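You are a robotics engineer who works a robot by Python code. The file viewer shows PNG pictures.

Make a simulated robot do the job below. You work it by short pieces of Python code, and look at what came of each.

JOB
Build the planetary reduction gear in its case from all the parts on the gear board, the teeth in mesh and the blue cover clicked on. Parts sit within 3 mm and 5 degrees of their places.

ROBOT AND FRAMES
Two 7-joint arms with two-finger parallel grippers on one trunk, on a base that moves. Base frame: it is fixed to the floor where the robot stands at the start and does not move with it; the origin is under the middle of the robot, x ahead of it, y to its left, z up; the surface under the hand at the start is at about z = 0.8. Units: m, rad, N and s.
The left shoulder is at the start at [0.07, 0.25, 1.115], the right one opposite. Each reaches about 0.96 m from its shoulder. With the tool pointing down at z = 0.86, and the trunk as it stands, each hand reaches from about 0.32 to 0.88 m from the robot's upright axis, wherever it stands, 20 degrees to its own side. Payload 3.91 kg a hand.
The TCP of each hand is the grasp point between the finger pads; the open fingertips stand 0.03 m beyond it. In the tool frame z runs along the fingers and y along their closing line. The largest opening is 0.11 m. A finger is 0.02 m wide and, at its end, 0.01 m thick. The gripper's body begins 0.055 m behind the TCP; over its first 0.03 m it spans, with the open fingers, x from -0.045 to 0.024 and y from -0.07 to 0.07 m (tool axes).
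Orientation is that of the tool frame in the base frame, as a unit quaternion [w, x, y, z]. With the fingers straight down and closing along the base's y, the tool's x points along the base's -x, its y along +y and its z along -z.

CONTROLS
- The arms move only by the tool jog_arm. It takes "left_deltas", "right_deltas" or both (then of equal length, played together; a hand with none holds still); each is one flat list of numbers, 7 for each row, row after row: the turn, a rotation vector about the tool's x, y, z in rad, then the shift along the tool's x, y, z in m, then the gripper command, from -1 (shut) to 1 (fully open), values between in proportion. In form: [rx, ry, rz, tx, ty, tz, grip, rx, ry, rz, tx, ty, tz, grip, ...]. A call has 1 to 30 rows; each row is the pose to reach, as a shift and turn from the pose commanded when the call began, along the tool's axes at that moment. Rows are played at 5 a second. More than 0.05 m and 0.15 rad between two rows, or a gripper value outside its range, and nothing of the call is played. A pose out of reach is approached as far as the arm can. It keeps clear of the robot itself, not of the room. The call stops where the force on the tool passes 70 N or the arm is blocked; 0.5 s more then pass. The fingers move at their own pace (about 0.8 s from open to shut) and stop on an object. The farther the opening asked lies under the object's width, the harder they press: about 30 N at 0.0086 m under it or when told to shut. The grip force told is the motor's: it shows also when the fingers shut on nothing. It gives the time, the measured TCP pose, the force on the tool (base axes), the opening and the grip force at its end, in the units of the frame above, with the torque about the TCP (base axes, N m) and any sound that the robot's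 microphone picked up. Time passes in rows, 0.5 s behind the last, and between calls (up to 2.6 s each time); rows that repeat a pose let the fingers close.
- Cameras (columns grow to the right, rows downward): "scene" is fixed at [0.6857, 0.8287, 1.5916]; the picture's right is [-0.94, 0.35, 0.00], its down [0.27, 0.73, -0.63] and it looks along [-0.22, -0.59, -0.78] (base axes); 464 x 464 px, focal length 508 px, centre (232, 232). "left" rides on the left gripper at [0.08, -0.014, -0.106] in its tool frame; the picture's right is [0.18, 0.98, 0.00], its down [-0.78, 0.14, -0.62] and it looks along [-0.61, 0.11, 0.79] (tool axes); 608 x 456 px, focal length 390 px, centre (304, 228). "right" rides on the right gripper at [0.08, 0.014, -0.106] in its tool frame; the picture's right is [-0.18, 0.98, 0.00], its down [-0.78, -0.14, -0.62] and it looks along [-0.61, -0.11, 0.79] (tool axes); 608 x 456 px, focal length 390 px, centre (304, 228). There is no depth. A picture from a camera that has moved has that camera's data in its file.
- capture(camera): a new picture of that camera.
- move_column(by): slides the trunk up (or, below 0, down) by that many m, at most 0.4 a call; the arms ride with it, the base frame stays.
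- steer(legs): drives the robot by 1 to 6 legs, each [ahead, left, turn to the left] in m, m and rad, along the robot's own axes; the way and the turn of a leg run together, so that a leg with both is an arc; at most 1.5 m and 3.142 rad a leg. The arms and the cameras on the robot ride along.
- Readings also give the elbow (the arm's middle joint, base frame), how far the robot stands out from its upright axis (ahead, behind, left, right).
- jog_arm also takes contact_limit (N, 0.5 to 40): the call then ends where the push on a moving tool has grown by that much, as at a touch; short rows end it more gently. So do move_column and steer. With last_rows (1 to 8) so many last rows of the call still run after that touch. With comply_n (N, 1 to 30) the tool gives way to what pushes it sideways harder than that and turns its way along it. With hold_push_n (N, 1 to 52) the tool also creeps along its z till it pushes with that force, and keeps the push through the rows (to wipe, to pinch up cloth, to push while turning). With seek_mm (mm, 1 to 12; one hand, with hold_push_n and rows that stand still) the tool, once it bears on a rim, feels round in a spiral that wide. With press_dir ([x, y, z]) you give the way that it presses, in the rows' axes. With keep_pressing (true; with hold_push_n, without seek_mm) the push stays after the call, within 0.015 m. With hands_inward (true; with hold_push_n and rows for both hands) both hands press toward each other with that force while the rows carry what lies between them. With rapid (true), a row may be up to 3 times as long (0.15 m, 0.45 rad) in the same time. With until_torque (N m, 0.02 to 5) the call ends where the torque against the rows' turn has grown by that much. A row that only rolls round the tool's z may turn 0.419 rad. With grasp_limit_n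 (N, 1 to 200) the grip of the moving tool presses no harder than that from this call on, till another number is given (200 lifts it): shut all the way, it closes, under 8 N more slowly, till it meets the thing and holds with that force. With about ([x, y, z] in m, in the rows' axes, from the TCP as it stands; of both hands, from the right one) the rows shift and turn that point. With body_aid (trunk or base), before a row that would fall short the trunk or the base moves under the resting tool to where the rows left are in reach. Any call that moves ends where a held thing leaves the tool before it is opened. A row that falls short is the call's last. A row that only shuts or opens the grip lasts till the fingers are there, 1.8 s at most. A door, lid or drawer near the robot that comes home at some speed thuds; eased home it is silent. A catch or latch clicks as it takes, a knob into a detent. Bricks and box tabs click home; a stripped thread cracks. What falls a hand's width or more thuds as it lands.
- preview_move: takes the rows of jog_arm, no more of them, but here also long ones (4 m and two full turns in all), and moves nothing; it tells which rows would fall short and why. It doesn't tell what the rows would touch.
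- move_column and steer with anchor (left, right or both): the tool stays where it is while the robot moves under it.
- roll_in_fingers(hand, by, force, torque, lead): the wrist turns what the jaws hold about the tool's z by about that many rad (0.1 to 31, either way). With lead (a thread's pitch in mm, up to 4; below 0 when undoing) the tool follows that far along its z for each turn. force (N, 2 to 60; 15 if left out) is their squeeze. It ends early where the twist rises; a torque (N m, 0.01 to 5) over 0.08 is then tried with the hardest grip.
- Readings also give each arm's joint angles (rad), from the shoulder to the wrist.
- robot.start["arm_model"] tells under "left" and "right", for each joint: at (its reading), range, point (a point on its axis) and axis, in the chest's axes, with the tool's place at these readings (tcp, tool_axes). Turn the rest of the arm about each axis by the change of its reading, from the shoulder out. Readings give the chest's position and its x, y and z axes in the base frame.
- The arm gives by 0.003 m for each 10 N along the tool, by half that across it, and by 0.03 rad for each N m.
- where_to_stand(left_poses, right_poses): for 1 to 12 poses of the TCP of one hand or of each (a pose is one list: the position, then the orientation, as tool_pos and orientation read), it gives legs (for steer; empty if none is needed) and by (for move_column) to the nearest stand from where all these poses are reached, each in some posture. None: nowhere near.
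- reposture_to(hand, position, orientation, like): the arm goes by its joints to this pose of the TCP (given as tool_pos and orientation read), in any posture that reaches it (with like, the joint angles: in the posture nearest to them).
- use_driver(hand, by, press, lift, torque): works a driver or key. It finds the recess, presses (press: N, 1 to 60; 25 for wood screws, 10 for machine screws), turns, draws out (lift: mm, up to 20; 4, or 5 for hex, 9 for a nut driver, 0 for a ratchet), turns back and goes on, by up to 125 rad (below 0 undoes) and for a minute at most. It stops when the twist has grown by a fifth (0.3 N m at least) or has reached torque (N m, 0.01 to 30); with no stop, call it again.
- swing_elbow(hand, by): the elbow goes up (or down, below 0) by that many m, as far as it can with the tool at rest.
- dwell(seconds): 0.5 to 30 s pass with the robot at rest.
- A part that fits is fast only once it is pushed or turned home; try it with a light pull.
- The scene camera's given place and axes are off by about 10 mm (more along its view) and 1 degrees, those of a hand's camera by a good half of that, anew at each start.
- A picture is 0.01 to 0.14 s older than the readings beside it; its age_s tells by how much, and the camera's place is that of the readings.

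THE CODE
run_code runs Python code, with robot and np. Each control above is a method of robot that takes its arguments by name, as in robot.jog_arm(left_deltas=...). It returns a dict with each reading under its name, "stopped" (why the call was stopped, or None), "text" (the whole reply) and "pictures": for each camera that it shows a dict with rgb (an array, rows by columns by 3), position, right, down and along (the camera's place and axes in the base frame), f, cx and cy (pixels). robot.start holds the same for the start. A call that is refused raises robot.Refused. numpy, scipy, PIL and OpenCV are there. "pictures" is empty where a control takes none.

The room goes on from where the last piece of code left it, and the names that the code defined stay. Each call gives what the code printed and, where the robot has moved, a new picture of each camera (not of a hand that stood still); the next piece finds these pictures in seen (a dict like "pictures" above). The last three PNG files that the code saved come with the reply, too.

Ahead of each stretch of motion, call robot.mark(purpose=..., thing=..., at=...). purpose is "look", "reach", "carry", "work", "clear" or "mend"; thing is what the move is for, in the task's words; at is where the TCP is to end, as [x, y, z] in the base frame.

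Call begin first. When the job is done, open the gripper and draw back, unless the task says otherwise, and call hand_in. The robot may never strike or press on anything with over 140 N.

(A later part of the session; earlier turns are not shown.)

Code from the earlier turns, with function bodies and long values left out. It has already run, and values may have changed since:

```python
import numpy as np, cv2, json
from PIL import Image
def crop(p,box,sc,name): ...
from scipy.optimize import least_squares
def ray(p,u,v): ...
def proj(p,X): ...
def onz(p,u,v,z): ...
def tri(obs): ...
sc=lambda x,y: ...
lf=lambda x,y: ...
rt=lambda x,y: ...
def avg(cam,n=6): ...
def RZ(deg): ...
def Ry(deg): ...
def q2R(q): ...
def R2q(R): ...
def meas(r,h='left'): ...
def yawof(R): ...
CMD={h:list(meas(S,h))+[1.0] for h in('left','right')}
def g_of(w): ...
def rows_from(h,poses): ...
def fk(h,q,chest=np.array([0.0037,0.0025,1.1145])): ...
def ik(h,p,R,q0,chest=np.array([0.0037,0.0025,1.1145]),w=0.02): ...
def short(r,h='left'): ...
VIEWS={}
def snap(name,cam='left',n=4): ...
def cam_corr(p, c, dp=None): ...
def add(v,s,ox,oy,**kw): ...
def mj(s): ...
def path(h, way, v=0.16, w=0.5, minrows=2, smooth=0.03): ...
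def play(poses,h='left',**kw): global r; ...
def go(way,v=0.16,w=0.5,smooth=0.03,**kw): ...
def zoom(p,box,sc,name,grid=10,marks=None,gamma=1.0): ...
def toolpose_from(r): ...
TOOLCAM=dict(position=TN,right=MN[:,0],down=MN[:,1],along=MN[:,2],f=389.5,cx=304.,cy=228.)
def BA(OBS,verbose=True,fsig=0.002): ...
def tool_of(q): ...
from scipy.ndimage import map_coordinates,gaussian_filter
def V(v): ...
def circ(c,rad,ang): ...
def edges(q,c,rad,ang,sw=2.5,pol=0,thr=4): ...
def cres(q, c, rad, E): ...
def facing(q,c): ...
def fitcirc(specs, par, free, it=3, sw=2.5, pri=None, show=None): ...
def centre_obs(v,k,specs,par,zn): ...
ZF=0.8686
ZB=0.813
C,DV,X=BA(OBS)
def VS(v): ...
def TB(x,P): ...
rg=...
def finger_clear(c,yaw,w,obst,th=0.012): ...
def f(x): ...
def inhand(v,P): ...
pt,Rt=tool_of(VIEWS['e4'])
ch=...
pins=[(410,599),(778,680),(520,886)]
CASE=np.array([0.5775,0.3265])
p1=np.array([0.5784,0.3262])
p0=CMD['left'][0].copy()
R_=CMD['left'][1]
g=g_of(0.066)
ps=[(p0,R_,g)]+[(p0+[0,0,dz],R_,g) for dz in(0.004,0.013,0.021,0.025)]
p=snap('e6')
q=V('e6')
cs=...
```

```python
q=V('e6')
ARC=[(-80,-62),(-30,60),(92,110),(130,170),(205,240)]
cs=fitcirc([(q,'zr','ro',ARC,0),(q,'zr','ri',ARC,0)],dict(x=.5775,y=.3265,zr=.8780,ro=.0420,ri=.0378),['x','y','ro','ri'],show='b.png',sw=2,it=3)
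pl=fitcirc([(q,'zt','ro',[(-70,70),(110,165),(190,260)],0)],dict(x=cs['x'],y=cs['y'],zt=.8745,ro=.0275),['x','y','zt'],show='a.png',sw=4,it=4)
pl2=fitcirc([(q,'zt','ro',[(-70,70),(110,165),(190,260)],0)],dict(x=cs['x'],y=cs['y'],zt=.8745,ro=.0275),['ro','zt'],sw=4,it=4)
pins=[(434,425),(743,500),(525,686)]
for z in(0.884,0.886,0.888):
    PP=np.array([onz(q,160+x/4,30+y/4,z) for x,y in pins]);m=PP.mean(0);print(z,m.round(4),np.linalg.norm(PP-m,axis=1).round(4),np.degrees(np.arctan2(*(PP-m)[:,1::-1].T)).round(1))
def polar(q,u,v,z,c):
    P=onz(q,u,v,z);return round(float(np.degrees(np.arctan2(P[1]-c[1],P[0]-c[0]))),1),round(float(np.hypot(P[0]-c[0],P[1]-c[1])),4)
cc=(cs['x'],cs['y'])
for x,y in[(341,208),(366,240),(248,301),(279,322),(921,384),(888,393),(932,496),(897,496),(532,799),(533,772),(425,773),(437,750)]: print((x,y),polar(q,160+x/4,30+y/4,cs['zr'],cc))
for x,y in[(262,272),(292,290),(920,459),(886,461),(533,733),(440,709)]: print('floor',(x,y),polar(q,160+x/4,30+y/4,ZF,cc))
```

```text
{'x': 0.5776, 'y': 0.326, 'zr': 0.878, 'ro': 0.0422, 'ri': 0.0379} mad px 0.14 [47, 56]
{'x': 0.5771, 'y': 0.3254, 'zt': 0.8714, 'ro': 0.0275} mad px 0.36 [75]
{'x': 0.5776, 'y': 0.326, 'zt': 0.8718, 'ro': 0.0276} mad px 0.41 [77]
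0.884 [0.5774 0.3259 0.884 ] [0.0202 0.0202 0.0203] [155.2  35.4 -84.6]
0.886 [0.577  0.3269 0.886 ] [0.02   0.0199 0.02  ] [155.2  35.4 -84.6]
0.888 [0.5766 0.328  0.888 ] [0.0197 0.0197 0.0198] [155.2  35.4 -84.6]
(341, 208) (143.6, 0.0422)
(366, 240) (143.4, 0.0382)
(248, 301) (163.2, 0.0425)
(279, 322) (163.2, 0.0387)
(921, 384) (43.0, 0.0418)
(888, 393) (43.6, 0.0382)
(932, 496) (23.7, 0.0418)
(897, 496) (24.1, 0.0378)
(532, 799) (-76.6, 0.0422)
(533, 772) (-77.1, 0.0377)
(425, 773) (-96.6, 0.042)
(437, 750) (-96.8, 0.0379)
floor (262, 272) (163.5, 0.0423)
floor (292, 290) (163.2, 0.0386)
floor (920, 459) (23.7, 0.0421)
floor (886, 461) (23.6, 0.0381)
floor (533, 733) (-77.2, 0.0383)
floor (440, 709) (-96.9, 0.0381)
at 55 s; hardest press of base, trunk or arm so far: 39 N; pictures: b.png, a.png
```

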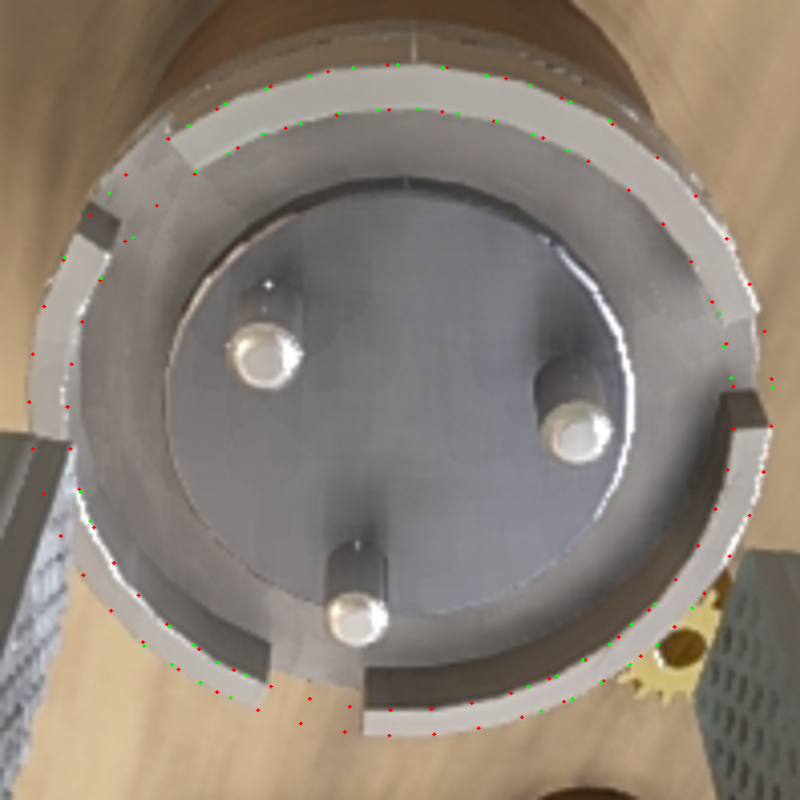

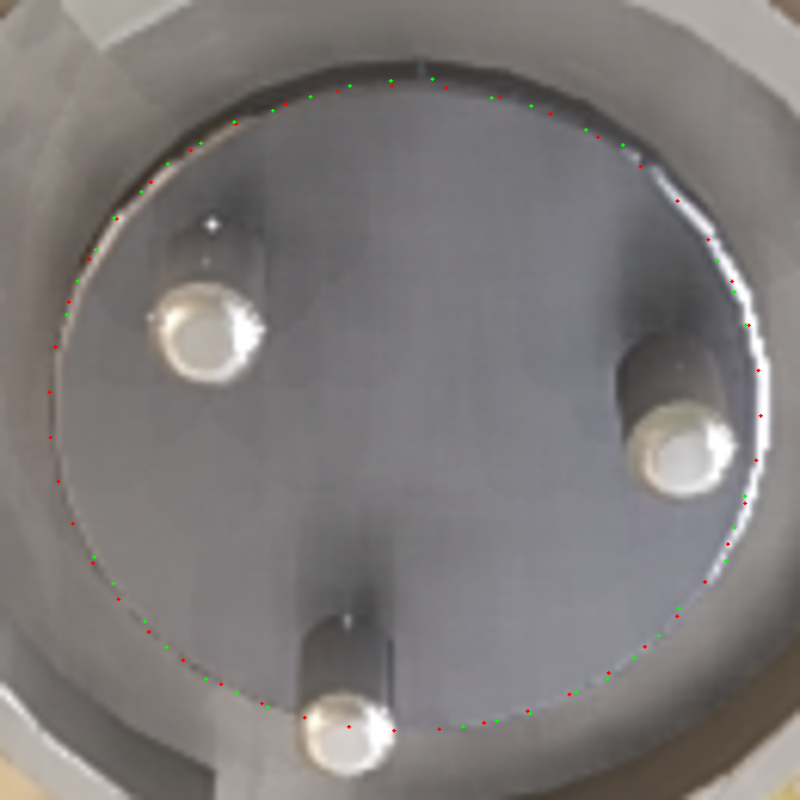

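```python
def rectify(q,c,half,res=0.0001,gamma=1.0):
    n=int(2*half/res);g=(np.arange(n)+0.5)*res-half
    Xg,Yg=np.meshgrid(g,-g)   # x right, y up
    uv=proj(q,np.stack([c[0]+Xg,c[1]+Yg,np.full_like(Xg,c[2])],-1)).astype(np.float32)
    im=cv2.remap(q['rgb'],uv[...,0]-0.5,uv[...,1]-0.5,cv2.INTER_CUBIC)
    return (255*(im/255.)**gamma).astype(np.uint8)
def polsamp(q,c,rads,angs):
    A,Rr=np.meshgrid(np.radians(angs),rads)
    uv=proj(q,np.stack([c[0]+Rr*np.cos(A),c[1]+Rr*np.sin(A),np.full_like(A,c[2])],-1))
    return np.stack([map_coordinates(q['rgb'][...,k].astype(float),[uv[...,1]-0.5,uv[...,0]-0.5],order=1) for k in range(3)],-1)
q=V('c3');c=np.array([rg['x'],rg['y'],rg['zt']])
im1=rectify(q,c,0.048,0.00013)
q2=V('c1');c0=onz(q2,130+440/3.5,30+795/3.5,0.8355)
rg1=fitcirc([(q2,'zt','ro',[(-75,10),(170,280)],0)],dict(x=.6254,y=.1613,zt=0.8355,ro=.0376),['x','y','ro'],sw=5,it=4)
im2=rectify(q2,[rg1['x'],rg1['y'],rg1['zt']],0.048,0.00013)
Image.fromarray(np.hstack([im1,im2])).save('a.png')
angs=np.arange(0,360,0.25)
for nm,qq,cc_ in(('c3',q,c),('c1',q2,[rg1['x'],rg1['y'],rg1['zt']])):
    Pm=polsamp(qq,cc_,np.linspace(0.0312,0.0322,4),angs).mean(0)[:,2]
    for a0 in range(0,360,30):
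        m=(angs>=a0)&(angs<a0+360/42*3);v=Pm[m]-Pm[m].mean();z=(v*np.exp(1j*42*np.radians(angs[m]))).mean()
        print(nm,a0,'amp %.0f tooth at %.2f'%(abs(z),(np.degrees(np.angle(z))/42)%(360/42)))
```

```text
{'x': 0.6263, 'y': 0.1627, 'zt': 0.8355, 'ro': 0.0375} mad px 0.11 [65]
c3 0 amp 5 tooth at 8.01
c3 30 amp 40 tooth at 0.02
c3 60 amp 43 tooth at 8.36
c3 90 amp 32 tooth at 8.34
c3 120 amp 6 tooth at 7.69
c3 150 amp 14 tooth at 8.43
c3 180 amp 26 tooth at 0.42
c3 210 amp 20 tooth at 0.81
c3 240 amp 28 tooth at 0.68
c3 270 amp 28 tooth at 1.03
c3 300 amp 26 tooth at 1.42
c3 330 amp 2 tooth at 5.86
c1 0 amp 32 tooth at 1.66
c1 30 amp 38 tooth at 1.81
c1 60 amp 44 tooth at 1.66
c1 90 amp 8 tooth at 0.31
c1 120 amp 1 tooth at 1.98
c1 150 amp 1 tooth at 2.06
c1 180 amp 1 tooth at 6.84
c1 210 amp 7 tooth at 4.01
c1 240 amp 31 tooth at 1.50
c1 270 amp 35 tooth at 1.72
c1 300 amp 28 tooth at 1.72
c1 330 amp 35 tooth at 1.65
at 55 s; hardest press of base, trunk or arm so far: 39 N; pictures: a.png
```

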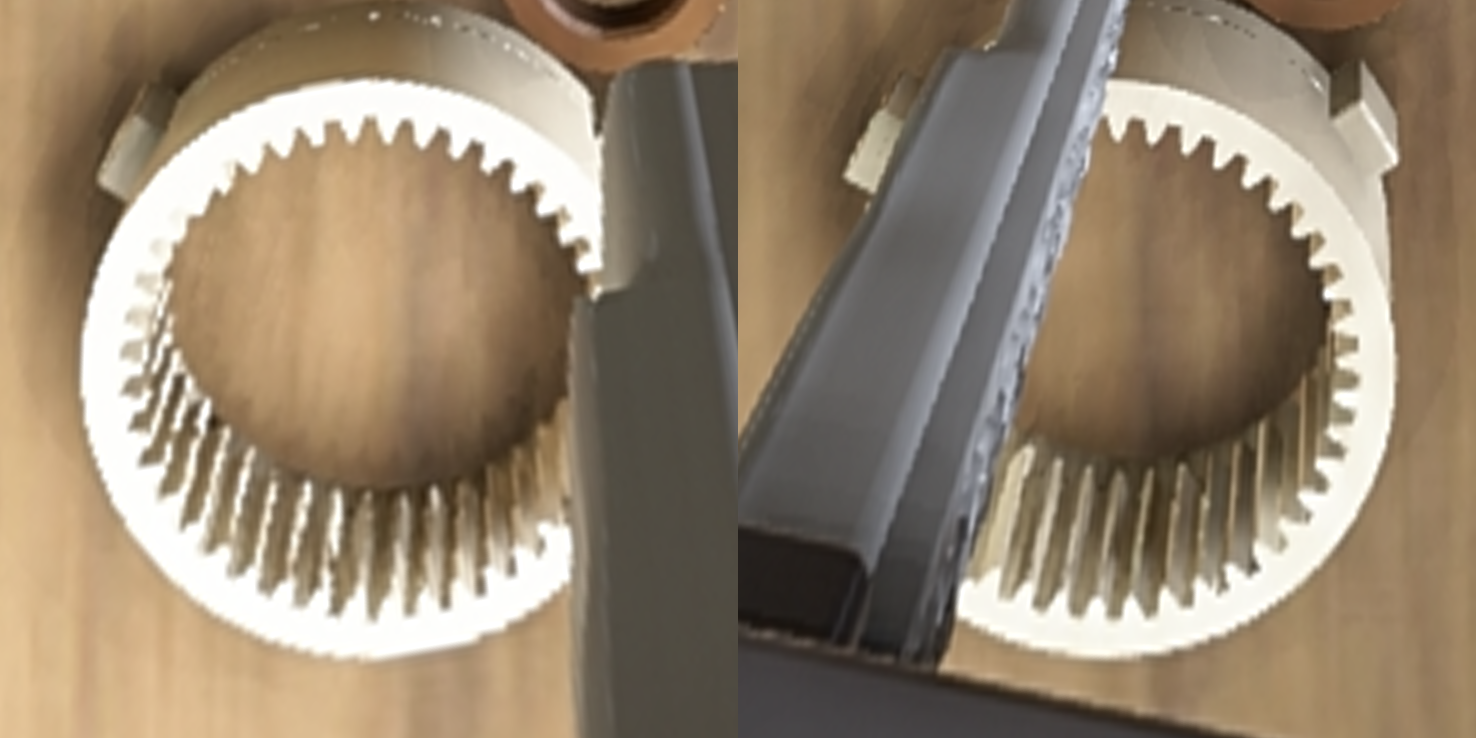

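```python
a=zoom(VIEWS['c2'],(295,230,335,270),12,None);b=zoom(VIEWS['b2'],(492,240,538,286),480/46,None,gamma=0.7);c=zoom(VIEWS['c1'],(296,190,336,230),12,None)
Image.fromarray(np.hstack([a,b[:480,:480],c])).save('a.png')
```

```text
at 55 s; hardest press of base, trunk or arm so far: 39 N; pictures: a.png
```

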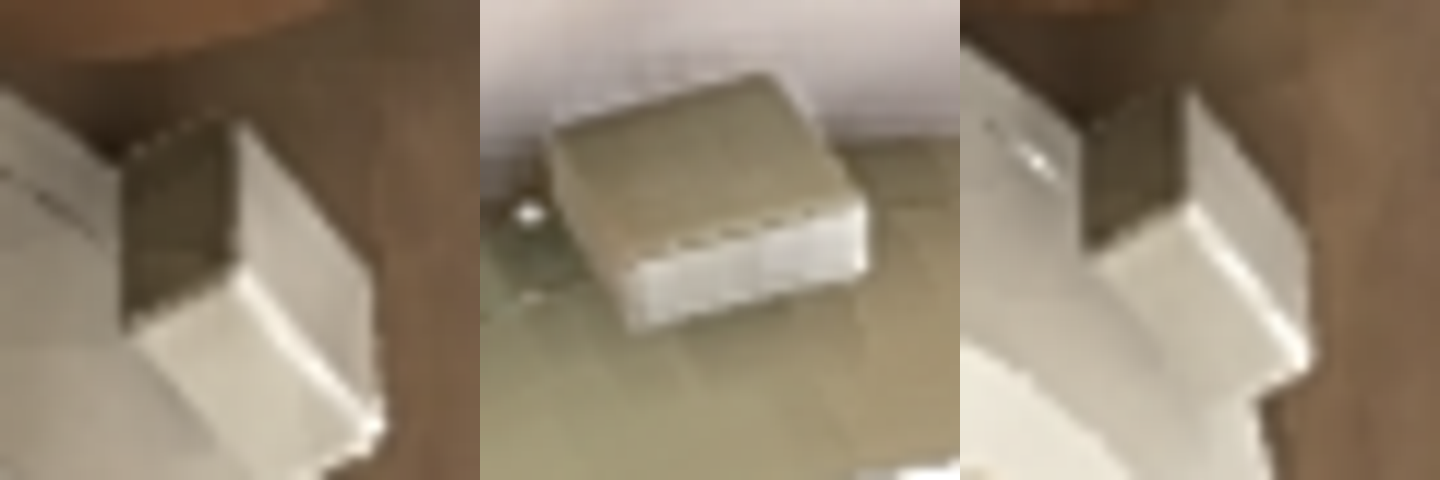

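```python
cc=(rg1['x'],rg1['y']);q2=V('c1')
for z in(0.821,0.822,0.823):
    print(z,[polar(q2,296+(x-960)/12,190+y/12,z,cc) for x,y in[(1088,258),(1190,200),(1313,365)]])
print('bottom',polar(q2,296+(1188-960)/12,190+88/12,ZB,cc),polar(q2,296+(1308-960)/12,190+250/12,ZB,cc))
qb=V('b2');rgb_=fitcirc([(qb,'zt','ro',(-60,50),0)],dict(x=.6254,y=.1613,zt=0.8355,ro=.0375),['x','y'],sw=3,it=3)
k=480/46
for z in(0.821,0.822,0.823):
    print(z,[polar(qb,492+(x-480)/k,240+y/k,z,(rgb_['x'],rgb_['y'])) for x,y in[(632,330),(628,262),(865,195),(868,272)]])
Pm=polsamp(qb,[rgb_['x'],rgb_['y'],0.8355],np.linspace(0.0312,0.0322,4),angs).mean(0)[:,2]
for a0 in range(110,220,25):
    m=(angs>=a0)&(angs<a0+360/42*3);v=Pm[m]-Pm[m].mean();z=(v*np.exp(1j*42*np.radians(angs[m]))).mean()
    print(a0,'amp %.0f tooth at %.2f'%(abs(z),(np.degrees(np.angle(z))/42)%(360/42)))
def gearfit(q,c,N,r0,r1,rin,rout,arc=None,free_xy=True):
    # template fit of teeth on a gear's top face; returns centre and tooth angle
    a=np.arange(0,360,0.5);best=None
    def score(cx,cy):
        Pm=polsamp(q,[cx,cy,c[2]],np.linspace(r0,r1,4),a).mean(0);v=Pm[:,0]+Pm[:,1]-1.2*Pm[:,2] if N==15 else Pm.sum(1)
        v=v-gaussian_filter(v,360/N/0.5/2,mode='wrap');return v
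    v=score(c[0],c[1]);out=[]
    for a0 in np.arange(0,360,360/N*1.5):
        m=((a-a0)%360)<360/N*2;z=(v[m]*np.exp(1j*N*np.radians(a[m]))).mean();out.append((round(a0+360/N),round(abs(z)),round(float((np.degrees(np.angle(z))/N)%(360/N)),1)))
    return out
```

```text
0.821 [(37.1, 0.0364), (36.6, 0.0417), (22.3, 0.0418)]
0.822 [(38.0, 0.0369), (37.4, 0.0421), (23.3, 0.0421)]
0.823 [(38.9, 0.0373), (38.2, 0.0425), (24.3, 0.0423)]
bottom (36.9, 0.042) (22.7, 0.0422)
{'x': 0.6248, 'y': 0.1614, 'zt': 0.8355, 'ro': 0.0375} mad px 0.12 [37]
0.821 [(158.9, 0.0344), (157.9, 0.0392), (142.3, 0.04), (140.9, 0.0347)]
0.822 [(159.2, 0.0356), (158.2, 0.0404), (143.1, 0.041), (141.9, 0.0357)]
0.823 [(159.5, 0.0368), (158.4, 0.0416), (143.9, 0.0421), (142.8, 0.0369)]
110 amp 31 tooth at 0.81
135 amp 24 tooth at 1.30
160 amp 19 tooth at 1.82
185 amp 27 tooth at 2.04
210 amp 28 tooth at 1.81
at 55 s; hardest press of base, trunk or arm so far: 39 N; pictures: none, as the robot has not moved
```

```python
ZP=0.825
def outline(N,prof,phi,n=6):
    # prof: list of (r, half width); returns points and outward normals
    P=[];Nn=[]
    for k in range(N):
        R=RZ(phi+k*360/N)[:2,:2]
        for (ra,wa),(rb,wb) in zip(prof[:-1],prof[1:]):
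            for t in (np.arange(n)+0.5)/n:
                for sg in(1,-1):
                    nn=np.array([wa-wb,sg*(rb-ra)]);nn/=np.linalg.norm(nn)
                    P.append(R@[ra+(rb-ra)*t,sg*(wa+(wb-wa)*t)]);Nn.append(R@nn)
        P.append(R@[prof[-1][0],0]);Nn.append(R@[1,0])
        R=RZ(phi+(k+0.5)*360/N)[:2,:2]
        for d in(-0.0005,0,0.0005): P.append(R@[prof[0][0],d]);Nn.append(R@[1,0])
    return np.array(P),np.array(Nn)
PL=[(0.0094,0.00095),(0.01125,0.00085),(0.0127,0.0003)]
q=V('d2');c=onz(q,230,48.5,ZP);im1=rectify(q,c,0.018,0.00005)
P_,_=outline(15,PL,0)
q=V('c2');c2=onz(q,278,122,ZP);im2=rectify(q,c2,0.018,0.00005)
Image.fromarray(np.hstack([im1,im2])).save('a.png')
print(gearfit(V('d2'),c,15,0.0102,0.012,0,0));print(gearfit(V('c2'),c2,15,0.0102,0.012,0,0))
print(c,onz(V('e6'),160+850/4,30+714/4,ZP),onz(V('e3'),160+382/4,50+938/4,ZP),onz(V('e1'),130+434/3.5,30+961/3.5,ZP))
```

```text
[(24, 25, 16.2), (60, 27, 15.1), (96, 22, 16.6), (132, 30, 18.6), (168, 36, 19.6), (204, 34, 19.8), (240, 29, 19.2), (276, 24, 19.3), (312, 18, 19.0), (348, 21, 17.6)]
[(24, 22, 11.7), (60, 30, 10.9), (96, 34, 10.3), (132, 28, 10.6), (168, 28, 11.7), (204, 26, 12.4), (240, 28, 13.0), (276, 26, 14.0), (312, 23, 14.5), (348, 17, 13.4)]
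[0.64568344 0.27851052 0.825     ] [0.64519924 0.28029629 0.825     ] [0.64457688 0.28168689 0.825     ] [0.64556778 0.27982589 0.825     ]
at 55 s; hardest press of base, trunk or arm so far: 39 N; pictures: a.png
```

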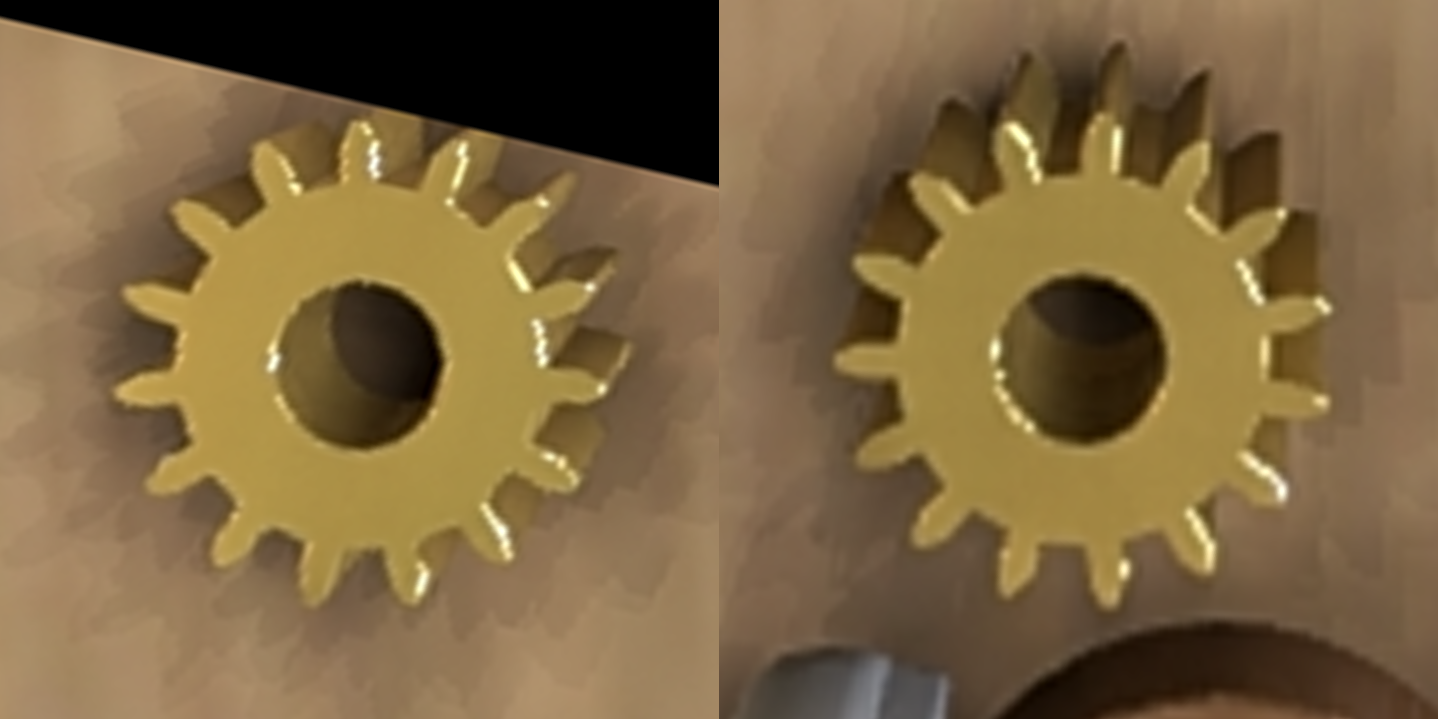

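```python
PL=[(0.0093,0.00095),(0.0110,0.0009),(0.0124,0.0003)]
def toothfit(q,c,N=15,prof=PL,rh=0.0042,phi0=None,show=None,mask=None,feat=None,span=0.002,extra=None):
    feat=feat or (lambda im: im[...,0]*0.3+im[...,1]*0.9-im[...,2]*0.8)
    F=gaussian_filter(feat(np.minimum(q['rgb'].astype(float),255)),0.5)
    P0_,N0=outline(N,prof,0,3)
    if rh:
        a=np.radians(np.arange(0,360,8.));P0_=np.vstack([P0_,np.c_[np.cos(a),np.sin(a)]*rh]);N0=np.vstack([N0,-np.c_[np.cos(a),np.sin(a)]])
    def sc(x,d=0.00035):
        R=RZ(x[2])[:2,:2];P=P0_@R.T+[x[0],x[1]];Nn=N0@R.T
        def s(P):
            uv=proj(q,np.c_[P,np.full(len(P),c[2])]);return map_coordinates(F,[uv[:,1]-0.5,uv[:,0]-0.5],order=1)
        g=np.tanh((s(P-d*Nn)-s(P+d*Nn))/30)
        if mask is not None: g=g*mask(P-[x[0],x[1]])
        return g.mean()
    gs=np.arange(-span,span+1e-9,0.0005)
    phs=np.arange(0,360/N,2.) if phi0 is None else phi0+np.arange(-6,6.1,2)
    best=max(((sc((c[0]+dx,c[1]+dy,ph),0.0005),c[0]+dx,c[1]+dy,ph) for dx in gs for dy in gs for ph in phs))
    from scipy.optimize import minimize
    x0=np.array([best[1]*1000,best[2]*1000,best[3]/5])
    s=minimize(lambda x:-sc((x[0]/1000,x[1]/1000,x[2]*5)),x0,method='Nelder-Mead',options=dict(initial_simplex=np.vstack([x0,x0+np.eye(3)*0.3]),xatol=0.005,fatol=1e-5))
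    x=np.array([s.x[0]/1000,s.x[1]/1000,(s.x[2]*5)%(360/N)])
    print('gear',x[:2].round(4),'tooth %.1f'%x[2],'score %.2f'%-s.fun)
    if show:
        res=0.00005;half=0.018;im=rectify(q,[x[0],x[1],c[2]],half,res,0.8)
        for p in P0_@RZ(x[2])[:2,:2].T: cv2.circle(im,(int((p[0]+half)/res),int((half-p[1])/res)),2,(255,0,0),-1)
        if show is True: return x,im
        Image.fromarray(im).save(show)
    return x
toothfit(V('d2'),c);toothfit(V('c2'),c2)
robot.mark(purpose='reach',thing='first planet gear',at=[0.6452,0.2805,0.849])
g=g_of(0.038)
go([((0.635,0.287,0.932),Ry(-73),g),((0.6452,0.2805,0.91),Ry(-71.8),g),((0.6452,0.2805,0.878),Ry(-71.8),g)],v=0.10,smooth=0.015)
p=snap('f1');print(tool_of(p)[0].round(4))
x=toothfit(V('f1'),[0.6452,0.2805,ZP],show='a.png')
```

```text
gear [0.6458 0.2783] tooth 18.4 score 0.89
gear [0.6473 0.2489] tooth 12.5 score 0.87
t 57.2 stop: None pos [0.6449 0.282  0.879 ] yaw -71.6 tilt [-0.     0.003] F [1.2, 0.2, 0.1] M [0.0, 0.0, 0.03] w 0.0376 gf 0.0
   | left joints allow a turn about the tool's z of: [2.443, -3.491]
   | hardest press of base, trunk or arm so far: 39 N
   | stops so far: 1
   cmd-meas mm [ 0.3 -1.5 -1. ]
[0.6445 0.2825 0.8794]
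gear [0.6451 0.2791] tooth 18.6 score 0.85
at 57 s; hardest press of base, trunk or arm so far: 39 N; pictures: scene, left, a.png
```

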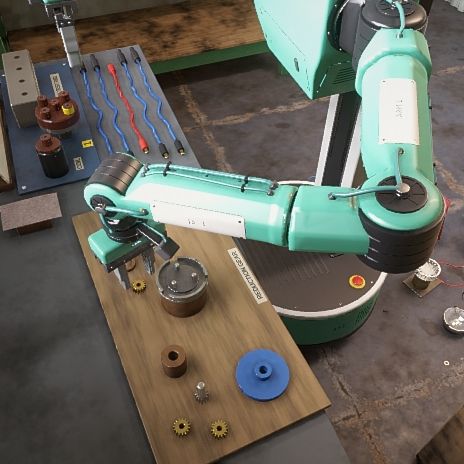

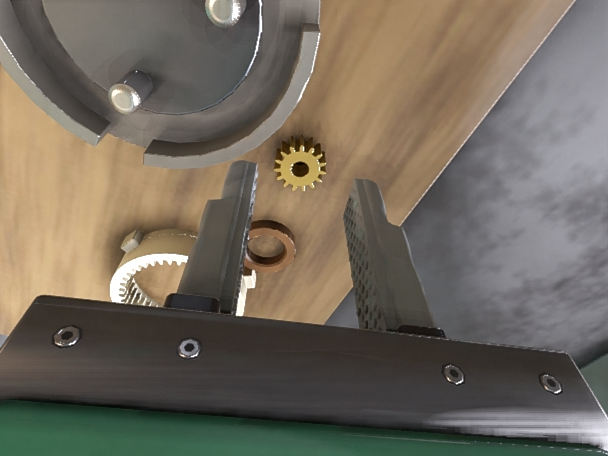

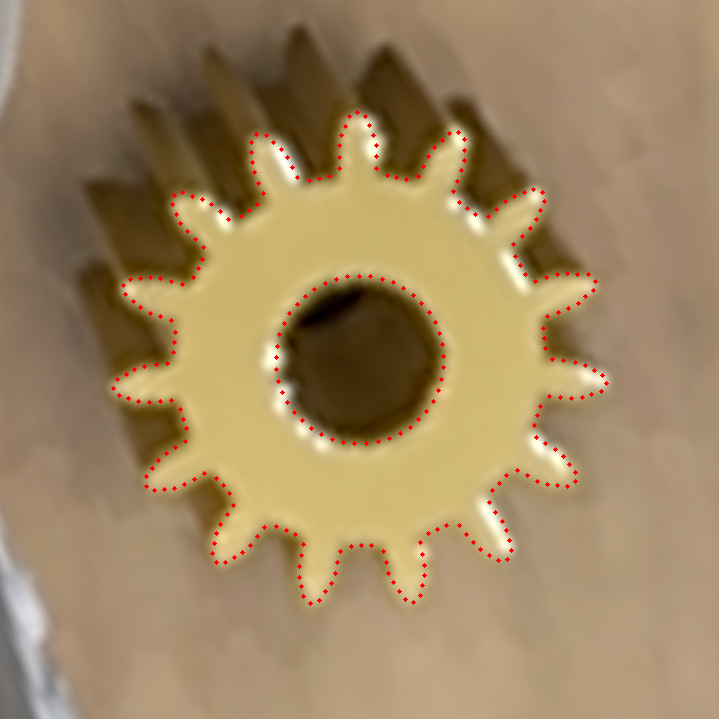

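```python
pg=np.array([0.6453,0.2792,0.8485]);R_=Ry(-71.6)
ps=path('left',[(pg,R_,g_of(0.034))],v=0.06)
ps+=[(pg,R_,-1.0)]
play(ps)
p=snap('f2');print(tool_of(p)[0].round(4))
def notfinger(v):
    R=tool_of(VIEWS[v])[1];u=R[:2,1]
    return lambda P:(np.abs(P@u)<0.0112)*1.0
x=toothfit(V('f2'),[0.6453,0.2792,0.8245],show='a.png',mask=notfinger('f2'))
print(inhand('f2',[x[0],x[1],0.8245]).round(4))
```

```text
t 59.9 stop: None pos [0.6447 0.28   0.8485] yaw -71.8 tilt [ 0.    -0.003] F [-0.1, 0.7, 1.3] M [-0.05, 0.03, 0.01] w 0.0233 gf 29.7
   | left joints allow a turn about the tool's z of: [2.443, -3.491]
   | hardest press of base, trunk or arm so far: 39 N
   | stops so far: 1
   cmd-meas mm [ 0.6 -0.8  0. ]
[0.6456 0.2798 0.8495]
gear [0.6456 0.278 ] tooth 18.6 score 0.75
[-0.0016 -0.0005  0.025 ]
at 60 s; hardest press of base, trunk or arm so far: 39 N; pictures: scene, left, a.png
```

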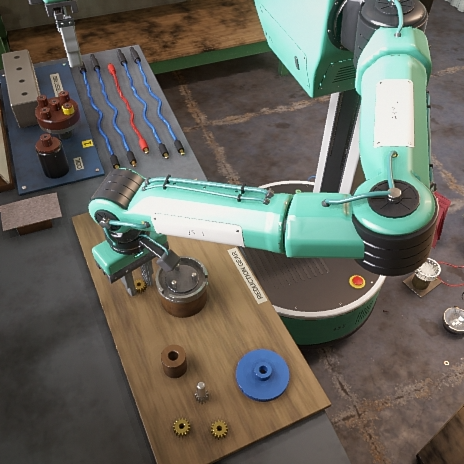

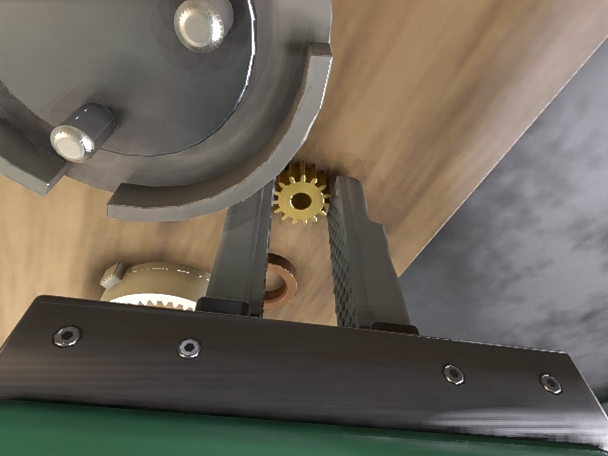

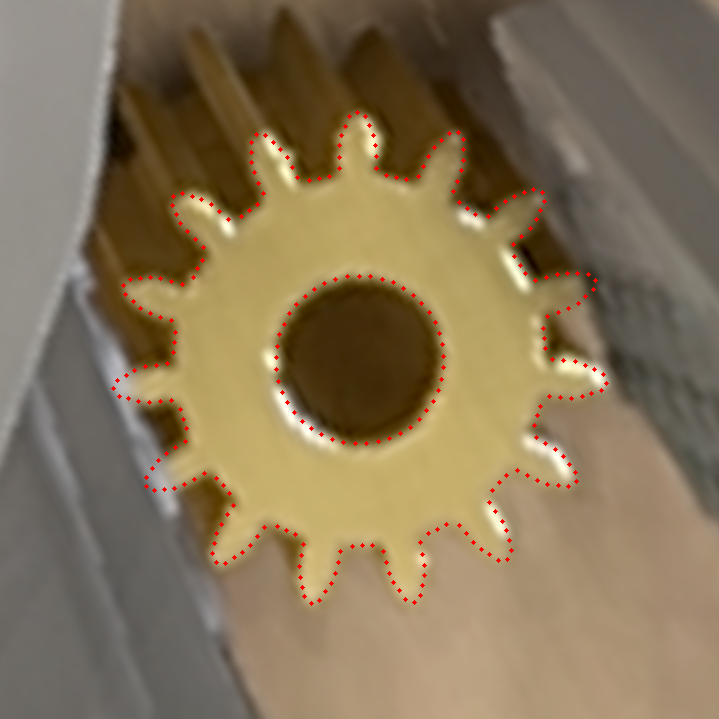

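```python
robot.mark(purpose='carry',thing='first planet gear',at=[0.5796,0.3074,0.909])
go([((0.6453,0.2792,0.905),Ry(-72),-1),((0.635,0.284,0.935),Ry(-74),-1),((0.585,0.305,0.938),Ry(-79.8),-1),((0.5796,0.3074,0.932),Ry(-79.8),-1),((0.5796,0.3074,0.924),Ry(-79.8),-1)],v=0.08,smooth=0.012)
p=snap('f3');pt,Rt=tool_of(p);print(pt.round(4));zoom(p,(160,10,460,260),4,'b.png',gamma=0.8)
q=V('f3')
x=toothfit(q,[pt[0],pt[1]-0.0016,pt[2]-0.0245],show='a.png',mask=notfinger('f3'))
print(inhand('f3',[x[0],x[1],pt[2]-0.0245]).round(4))
```

```text
t 63.0 stop: None pos [0.5803 0.3086 0.9238] yaw -79.5 tilt [-0.001 -0.002] F [0.3, 0.0, 0.3] M [0.0, 0.02, 0.0] w 0.0233 gf 30.2
   | left joints allow a turn about the tool's z of: [2.269, -3.665]
   | hardest press of base, trunk or arm so far: 39 N
   | stops so far: 1
   cmd-meas mm [-0.7 -1.2  0.2]
[0.5805 0.3085 0.9244]
gear [0.5801 0.3071] tooth 10.7 score 0.72
[-0.0013 -0.0006  0.0245]
at 63 s; hardest press of base, trunk or arm so far: 39 N; pictures: scene, left, b.png, a.png
```

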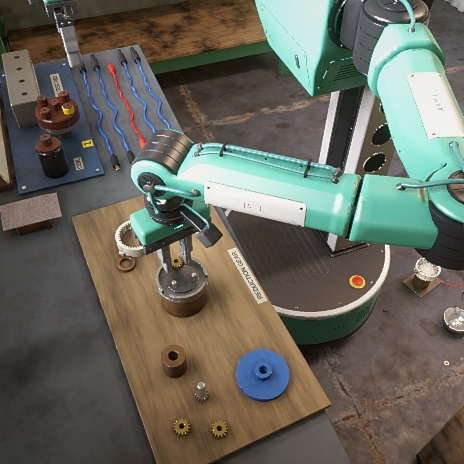

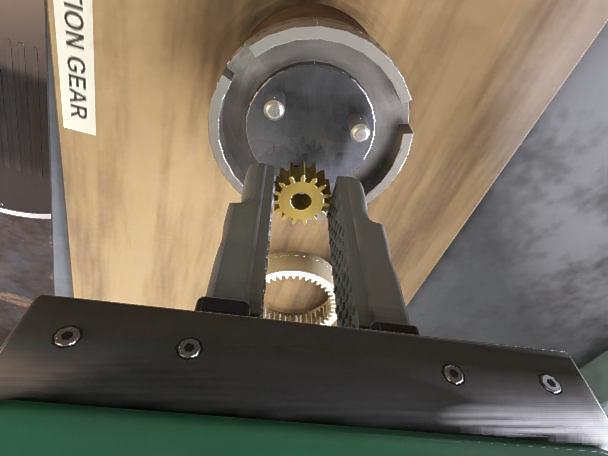

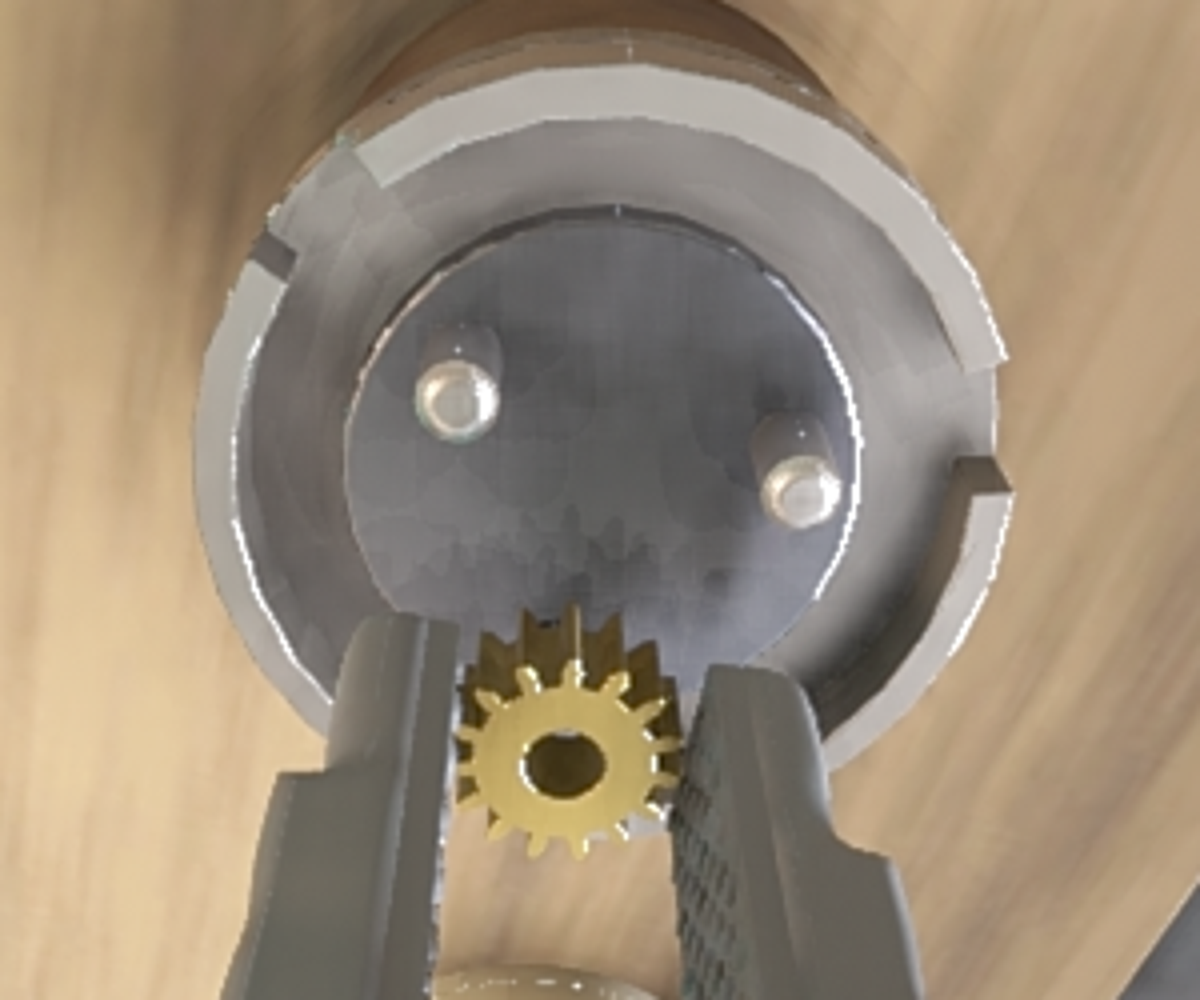

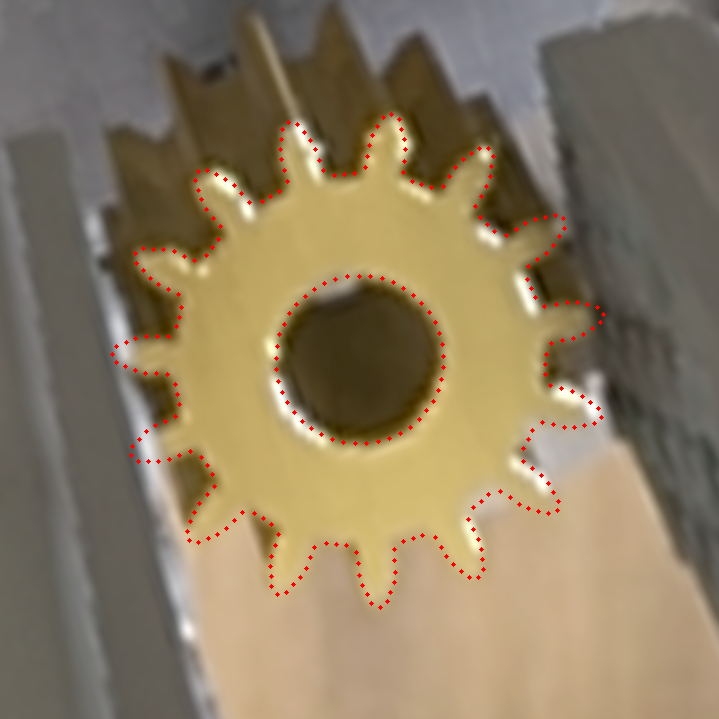

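```python
NOTCH=33.4
def rimarcs(q,c,extra_bad=()):
    a=facing(q,np.r_[c,0.878]);out=[]
    for k in range(3):
        out.append((NOTCH+120*k+14-a,NOTCH+120*k+106-a))
    return out
def fingerfree(v,w):
    # True where a pixel is not covered by the fingers or the held part
    q=cam_corr(TOOLCAM,C);m=np.zeros((456,608),np.uint8)
    for sg in(1,-1):
        pts=[[x,sg*(w/2+t),z] for x in(-0.012,0.013) for t,z in[(-0.001,0.031),(0.012,0.031),(-0.001,-0.06),(0.024,-0.06),(0.017,0.012)]]
        cv2.fillConvexPoly(m,cv2.convexHull(proj(q,np.array(pts)).astype(np.int32)),1)
    m[290:]=1
    return m
def rimfit(v,w,held=None,c0=None,show=None,free=('x','y','z'),z0=0.878,rads=(0.0422,0.0379),arcs=True):
    q=V(v);m=fingerfree(v,w)
    if held is not None: cv2.fillConvexPoly(m,cv2.convexHull(proj(q,held).astype(np.int32)),1)
    m=cv2.dilate(m,np.ones((5,5),np.uint8))
    P=dict(x=(CASE if c0 is None else c0)[0],y=(CASE if c0 is None else c0)[1],z=z0)
    ang=np.concatenate([NOTCH+120*k+np.arange(14,106,1.5) for k in range(3)]) if arcs else np.arange(0,360,1.5)
    for sw in(4,2.5,1.5,1.25):
        c=np.array([P['x'],P['y'],P['z']]);Es=[]
        for rad in rads:
            uv=proj(q,circ(c,rad,ang)).astype(int);ok=(uv[:,0]>2)&(uv[:,0]<605)&(uv[:,1]>2)&(uv[:,1]<453);ok[ok]=m[uv[ok,1],uv[ok,0]]==0
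            Es.append(edges(q,c,rad,ang[ok],sw,0,8))
        def f(x):
            Q=dict(P);Q.update(zip(free,x));c=np.array([Q['x'],Q['y'],Q['z']])
            return np.r_[np.concatenate([cres(q,c,rad,E) for rad,E in zip(rads,Es) if len(E)]),(Q['z']-z0)/0.0004]
        s=least_squares(f,[P[k] for k in free],loss='soft_l1',f_scale=0.3,x_scale=0.001);P.update(zip(free,s.x))
    c=np.array([P['x'],P['y'],P['z']]);print('rim',c.round(4),'mad %.2f'%np.median(abs(s.fun)),[len(E) for E in Es])
    if show:
        al=proj(q,circ(c,0.046,np.arange(0,360,5.)));b=(int(al[:,0].min()),max(0,int(al[:,1].min())),int(al[:,0].max()),int(al[:,1].max()))
        zoom(q,b,4,show,marks=[(proj(q,circ(c,rad,np.arange(0,360,4.))),(255,0,0)) for rad in rads]+[(E,(0,255,0)) for E in Es if len(E)],gamma=0.8)
    return c
def cyl(c,rad,h): return np.vstack([circ(c,rad,np.arange(0,360,20.)),circ([c[0],c[1],c[2]-h],rad,np.arange(0,360,20.))])
xh=x.copy();zt=pt[2]-0.0245
cr=rimfit('f3',0.0233,cyl([x[0],x[1],zt],0.013,0.012),show='a.png')
PP=np.array([onz(q,160+u/4,10+v/4,cr[2]+0.006) for u,v in[(457,400),(801,492)]]);print(PP.round(4),np.linalg.norm(PP[0]-PP[1]))
mid=PP.mean(0);d=PP[1]-PP[0];d/=np.linalg.norm(d);n=np.array([d[1],-d[0],0]);pin=mid+n*0.02025*1.5;print('pin',pin.round(4),'centre',(mid+n*0.02025*0.5).round(4),'theta',np.degrees(np.arctan2(n[1],n[0])))
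print('offset',(pin[:2]-xh[:2])*1000,'cmd',CMD['left'][0])
```

```text
rim [0.5777 0.3252 0.8798] mad 0.14 [126, 121]
[[0.5592 0.3337 0.8858]
 [0.5939 0.3368 0.8858]] 0.034813925786985604
pin [0.5792 0.305  0.8858] centre [0.5774 0.3252 0.8858] theta -84.86340986029585
offset [-0.87203717 -2.10556553] cmd [0.5796 0.3074 0.924 ]
at 63 s; hardest press of base, trunk or arm so far: 39 N; pictures: a.png
```

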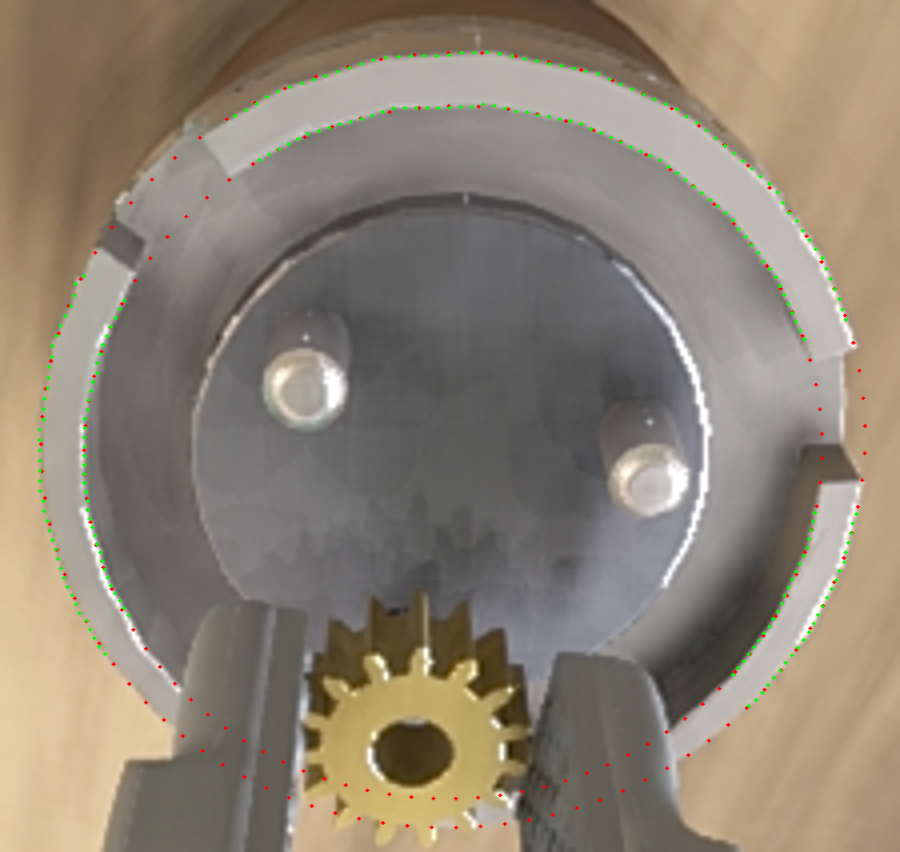

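```python
p1=CMD['left'][0][:2]+[-0.0006,-0.0019];R_=Ry(-80.2)
ps=[(np.r_[p1,z],R_,-1) for z in (0.9235,0.922,0.920,0.918,0.916,0.914,0.912,0.9105,0.9092)]
play(ps,contact_limit=5)
p=snap('f4');pt,Rt=tool_of(p);print(pt.round(4));zoom(p,(160,10,460,260),4,'b.png',gamma=0.8)
q=V('f4')
x=toothfit(q,[pt[0],pt[1]-0.0016,pt[2]-0.0245],show='a.png',mask=notfinger('f4'))
print(inhand('f4',[x[0],x[1],pt[2]-0.0245]).round(4))
cr=rimfit('f4',0.0233,cyl([x[0],x[1],pt[2]-0.0245],0.013,0.012))
```

```text
t 64.4 stop: stopped in row 5 (left hand): the force on the tool changed by as much as was asked; the commanded pose now lies on the row's line, as far along as the tool got pos [0.5797 0.3069 0.9224] yaw -80.2 tilt [-0.005 -0.003] F [-0.8, 1.1, -0.7] M [0.01, -0.01, -0.02] w 0.0233 gf 29.8
   | left joints allow a turn about the tool's z of: [2.269, -3.665]
   | hardest press of base, trunk or arm so far: 39 N
   | stops so far: 1
   | stopped in row 5 (left hand): the force on the tool changed by as much as was asked; the commanded pose now lies on the row's line, as far along as the tool got
   cmd-meas mm [0. 0. 0.]
[0.5801 0.3057 0.9208]
gear [0.5797 0.3043] tooth 10.2 score 0.71
[-0.0013 -0.0006  0.0245]
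rim [0.5777 0.3251 0.8785] mad 0.24 [126, 124]
at 64 s; hardest press of base, trunk or arm so far: 39 N; pictures: scene, b.png, a.png
```

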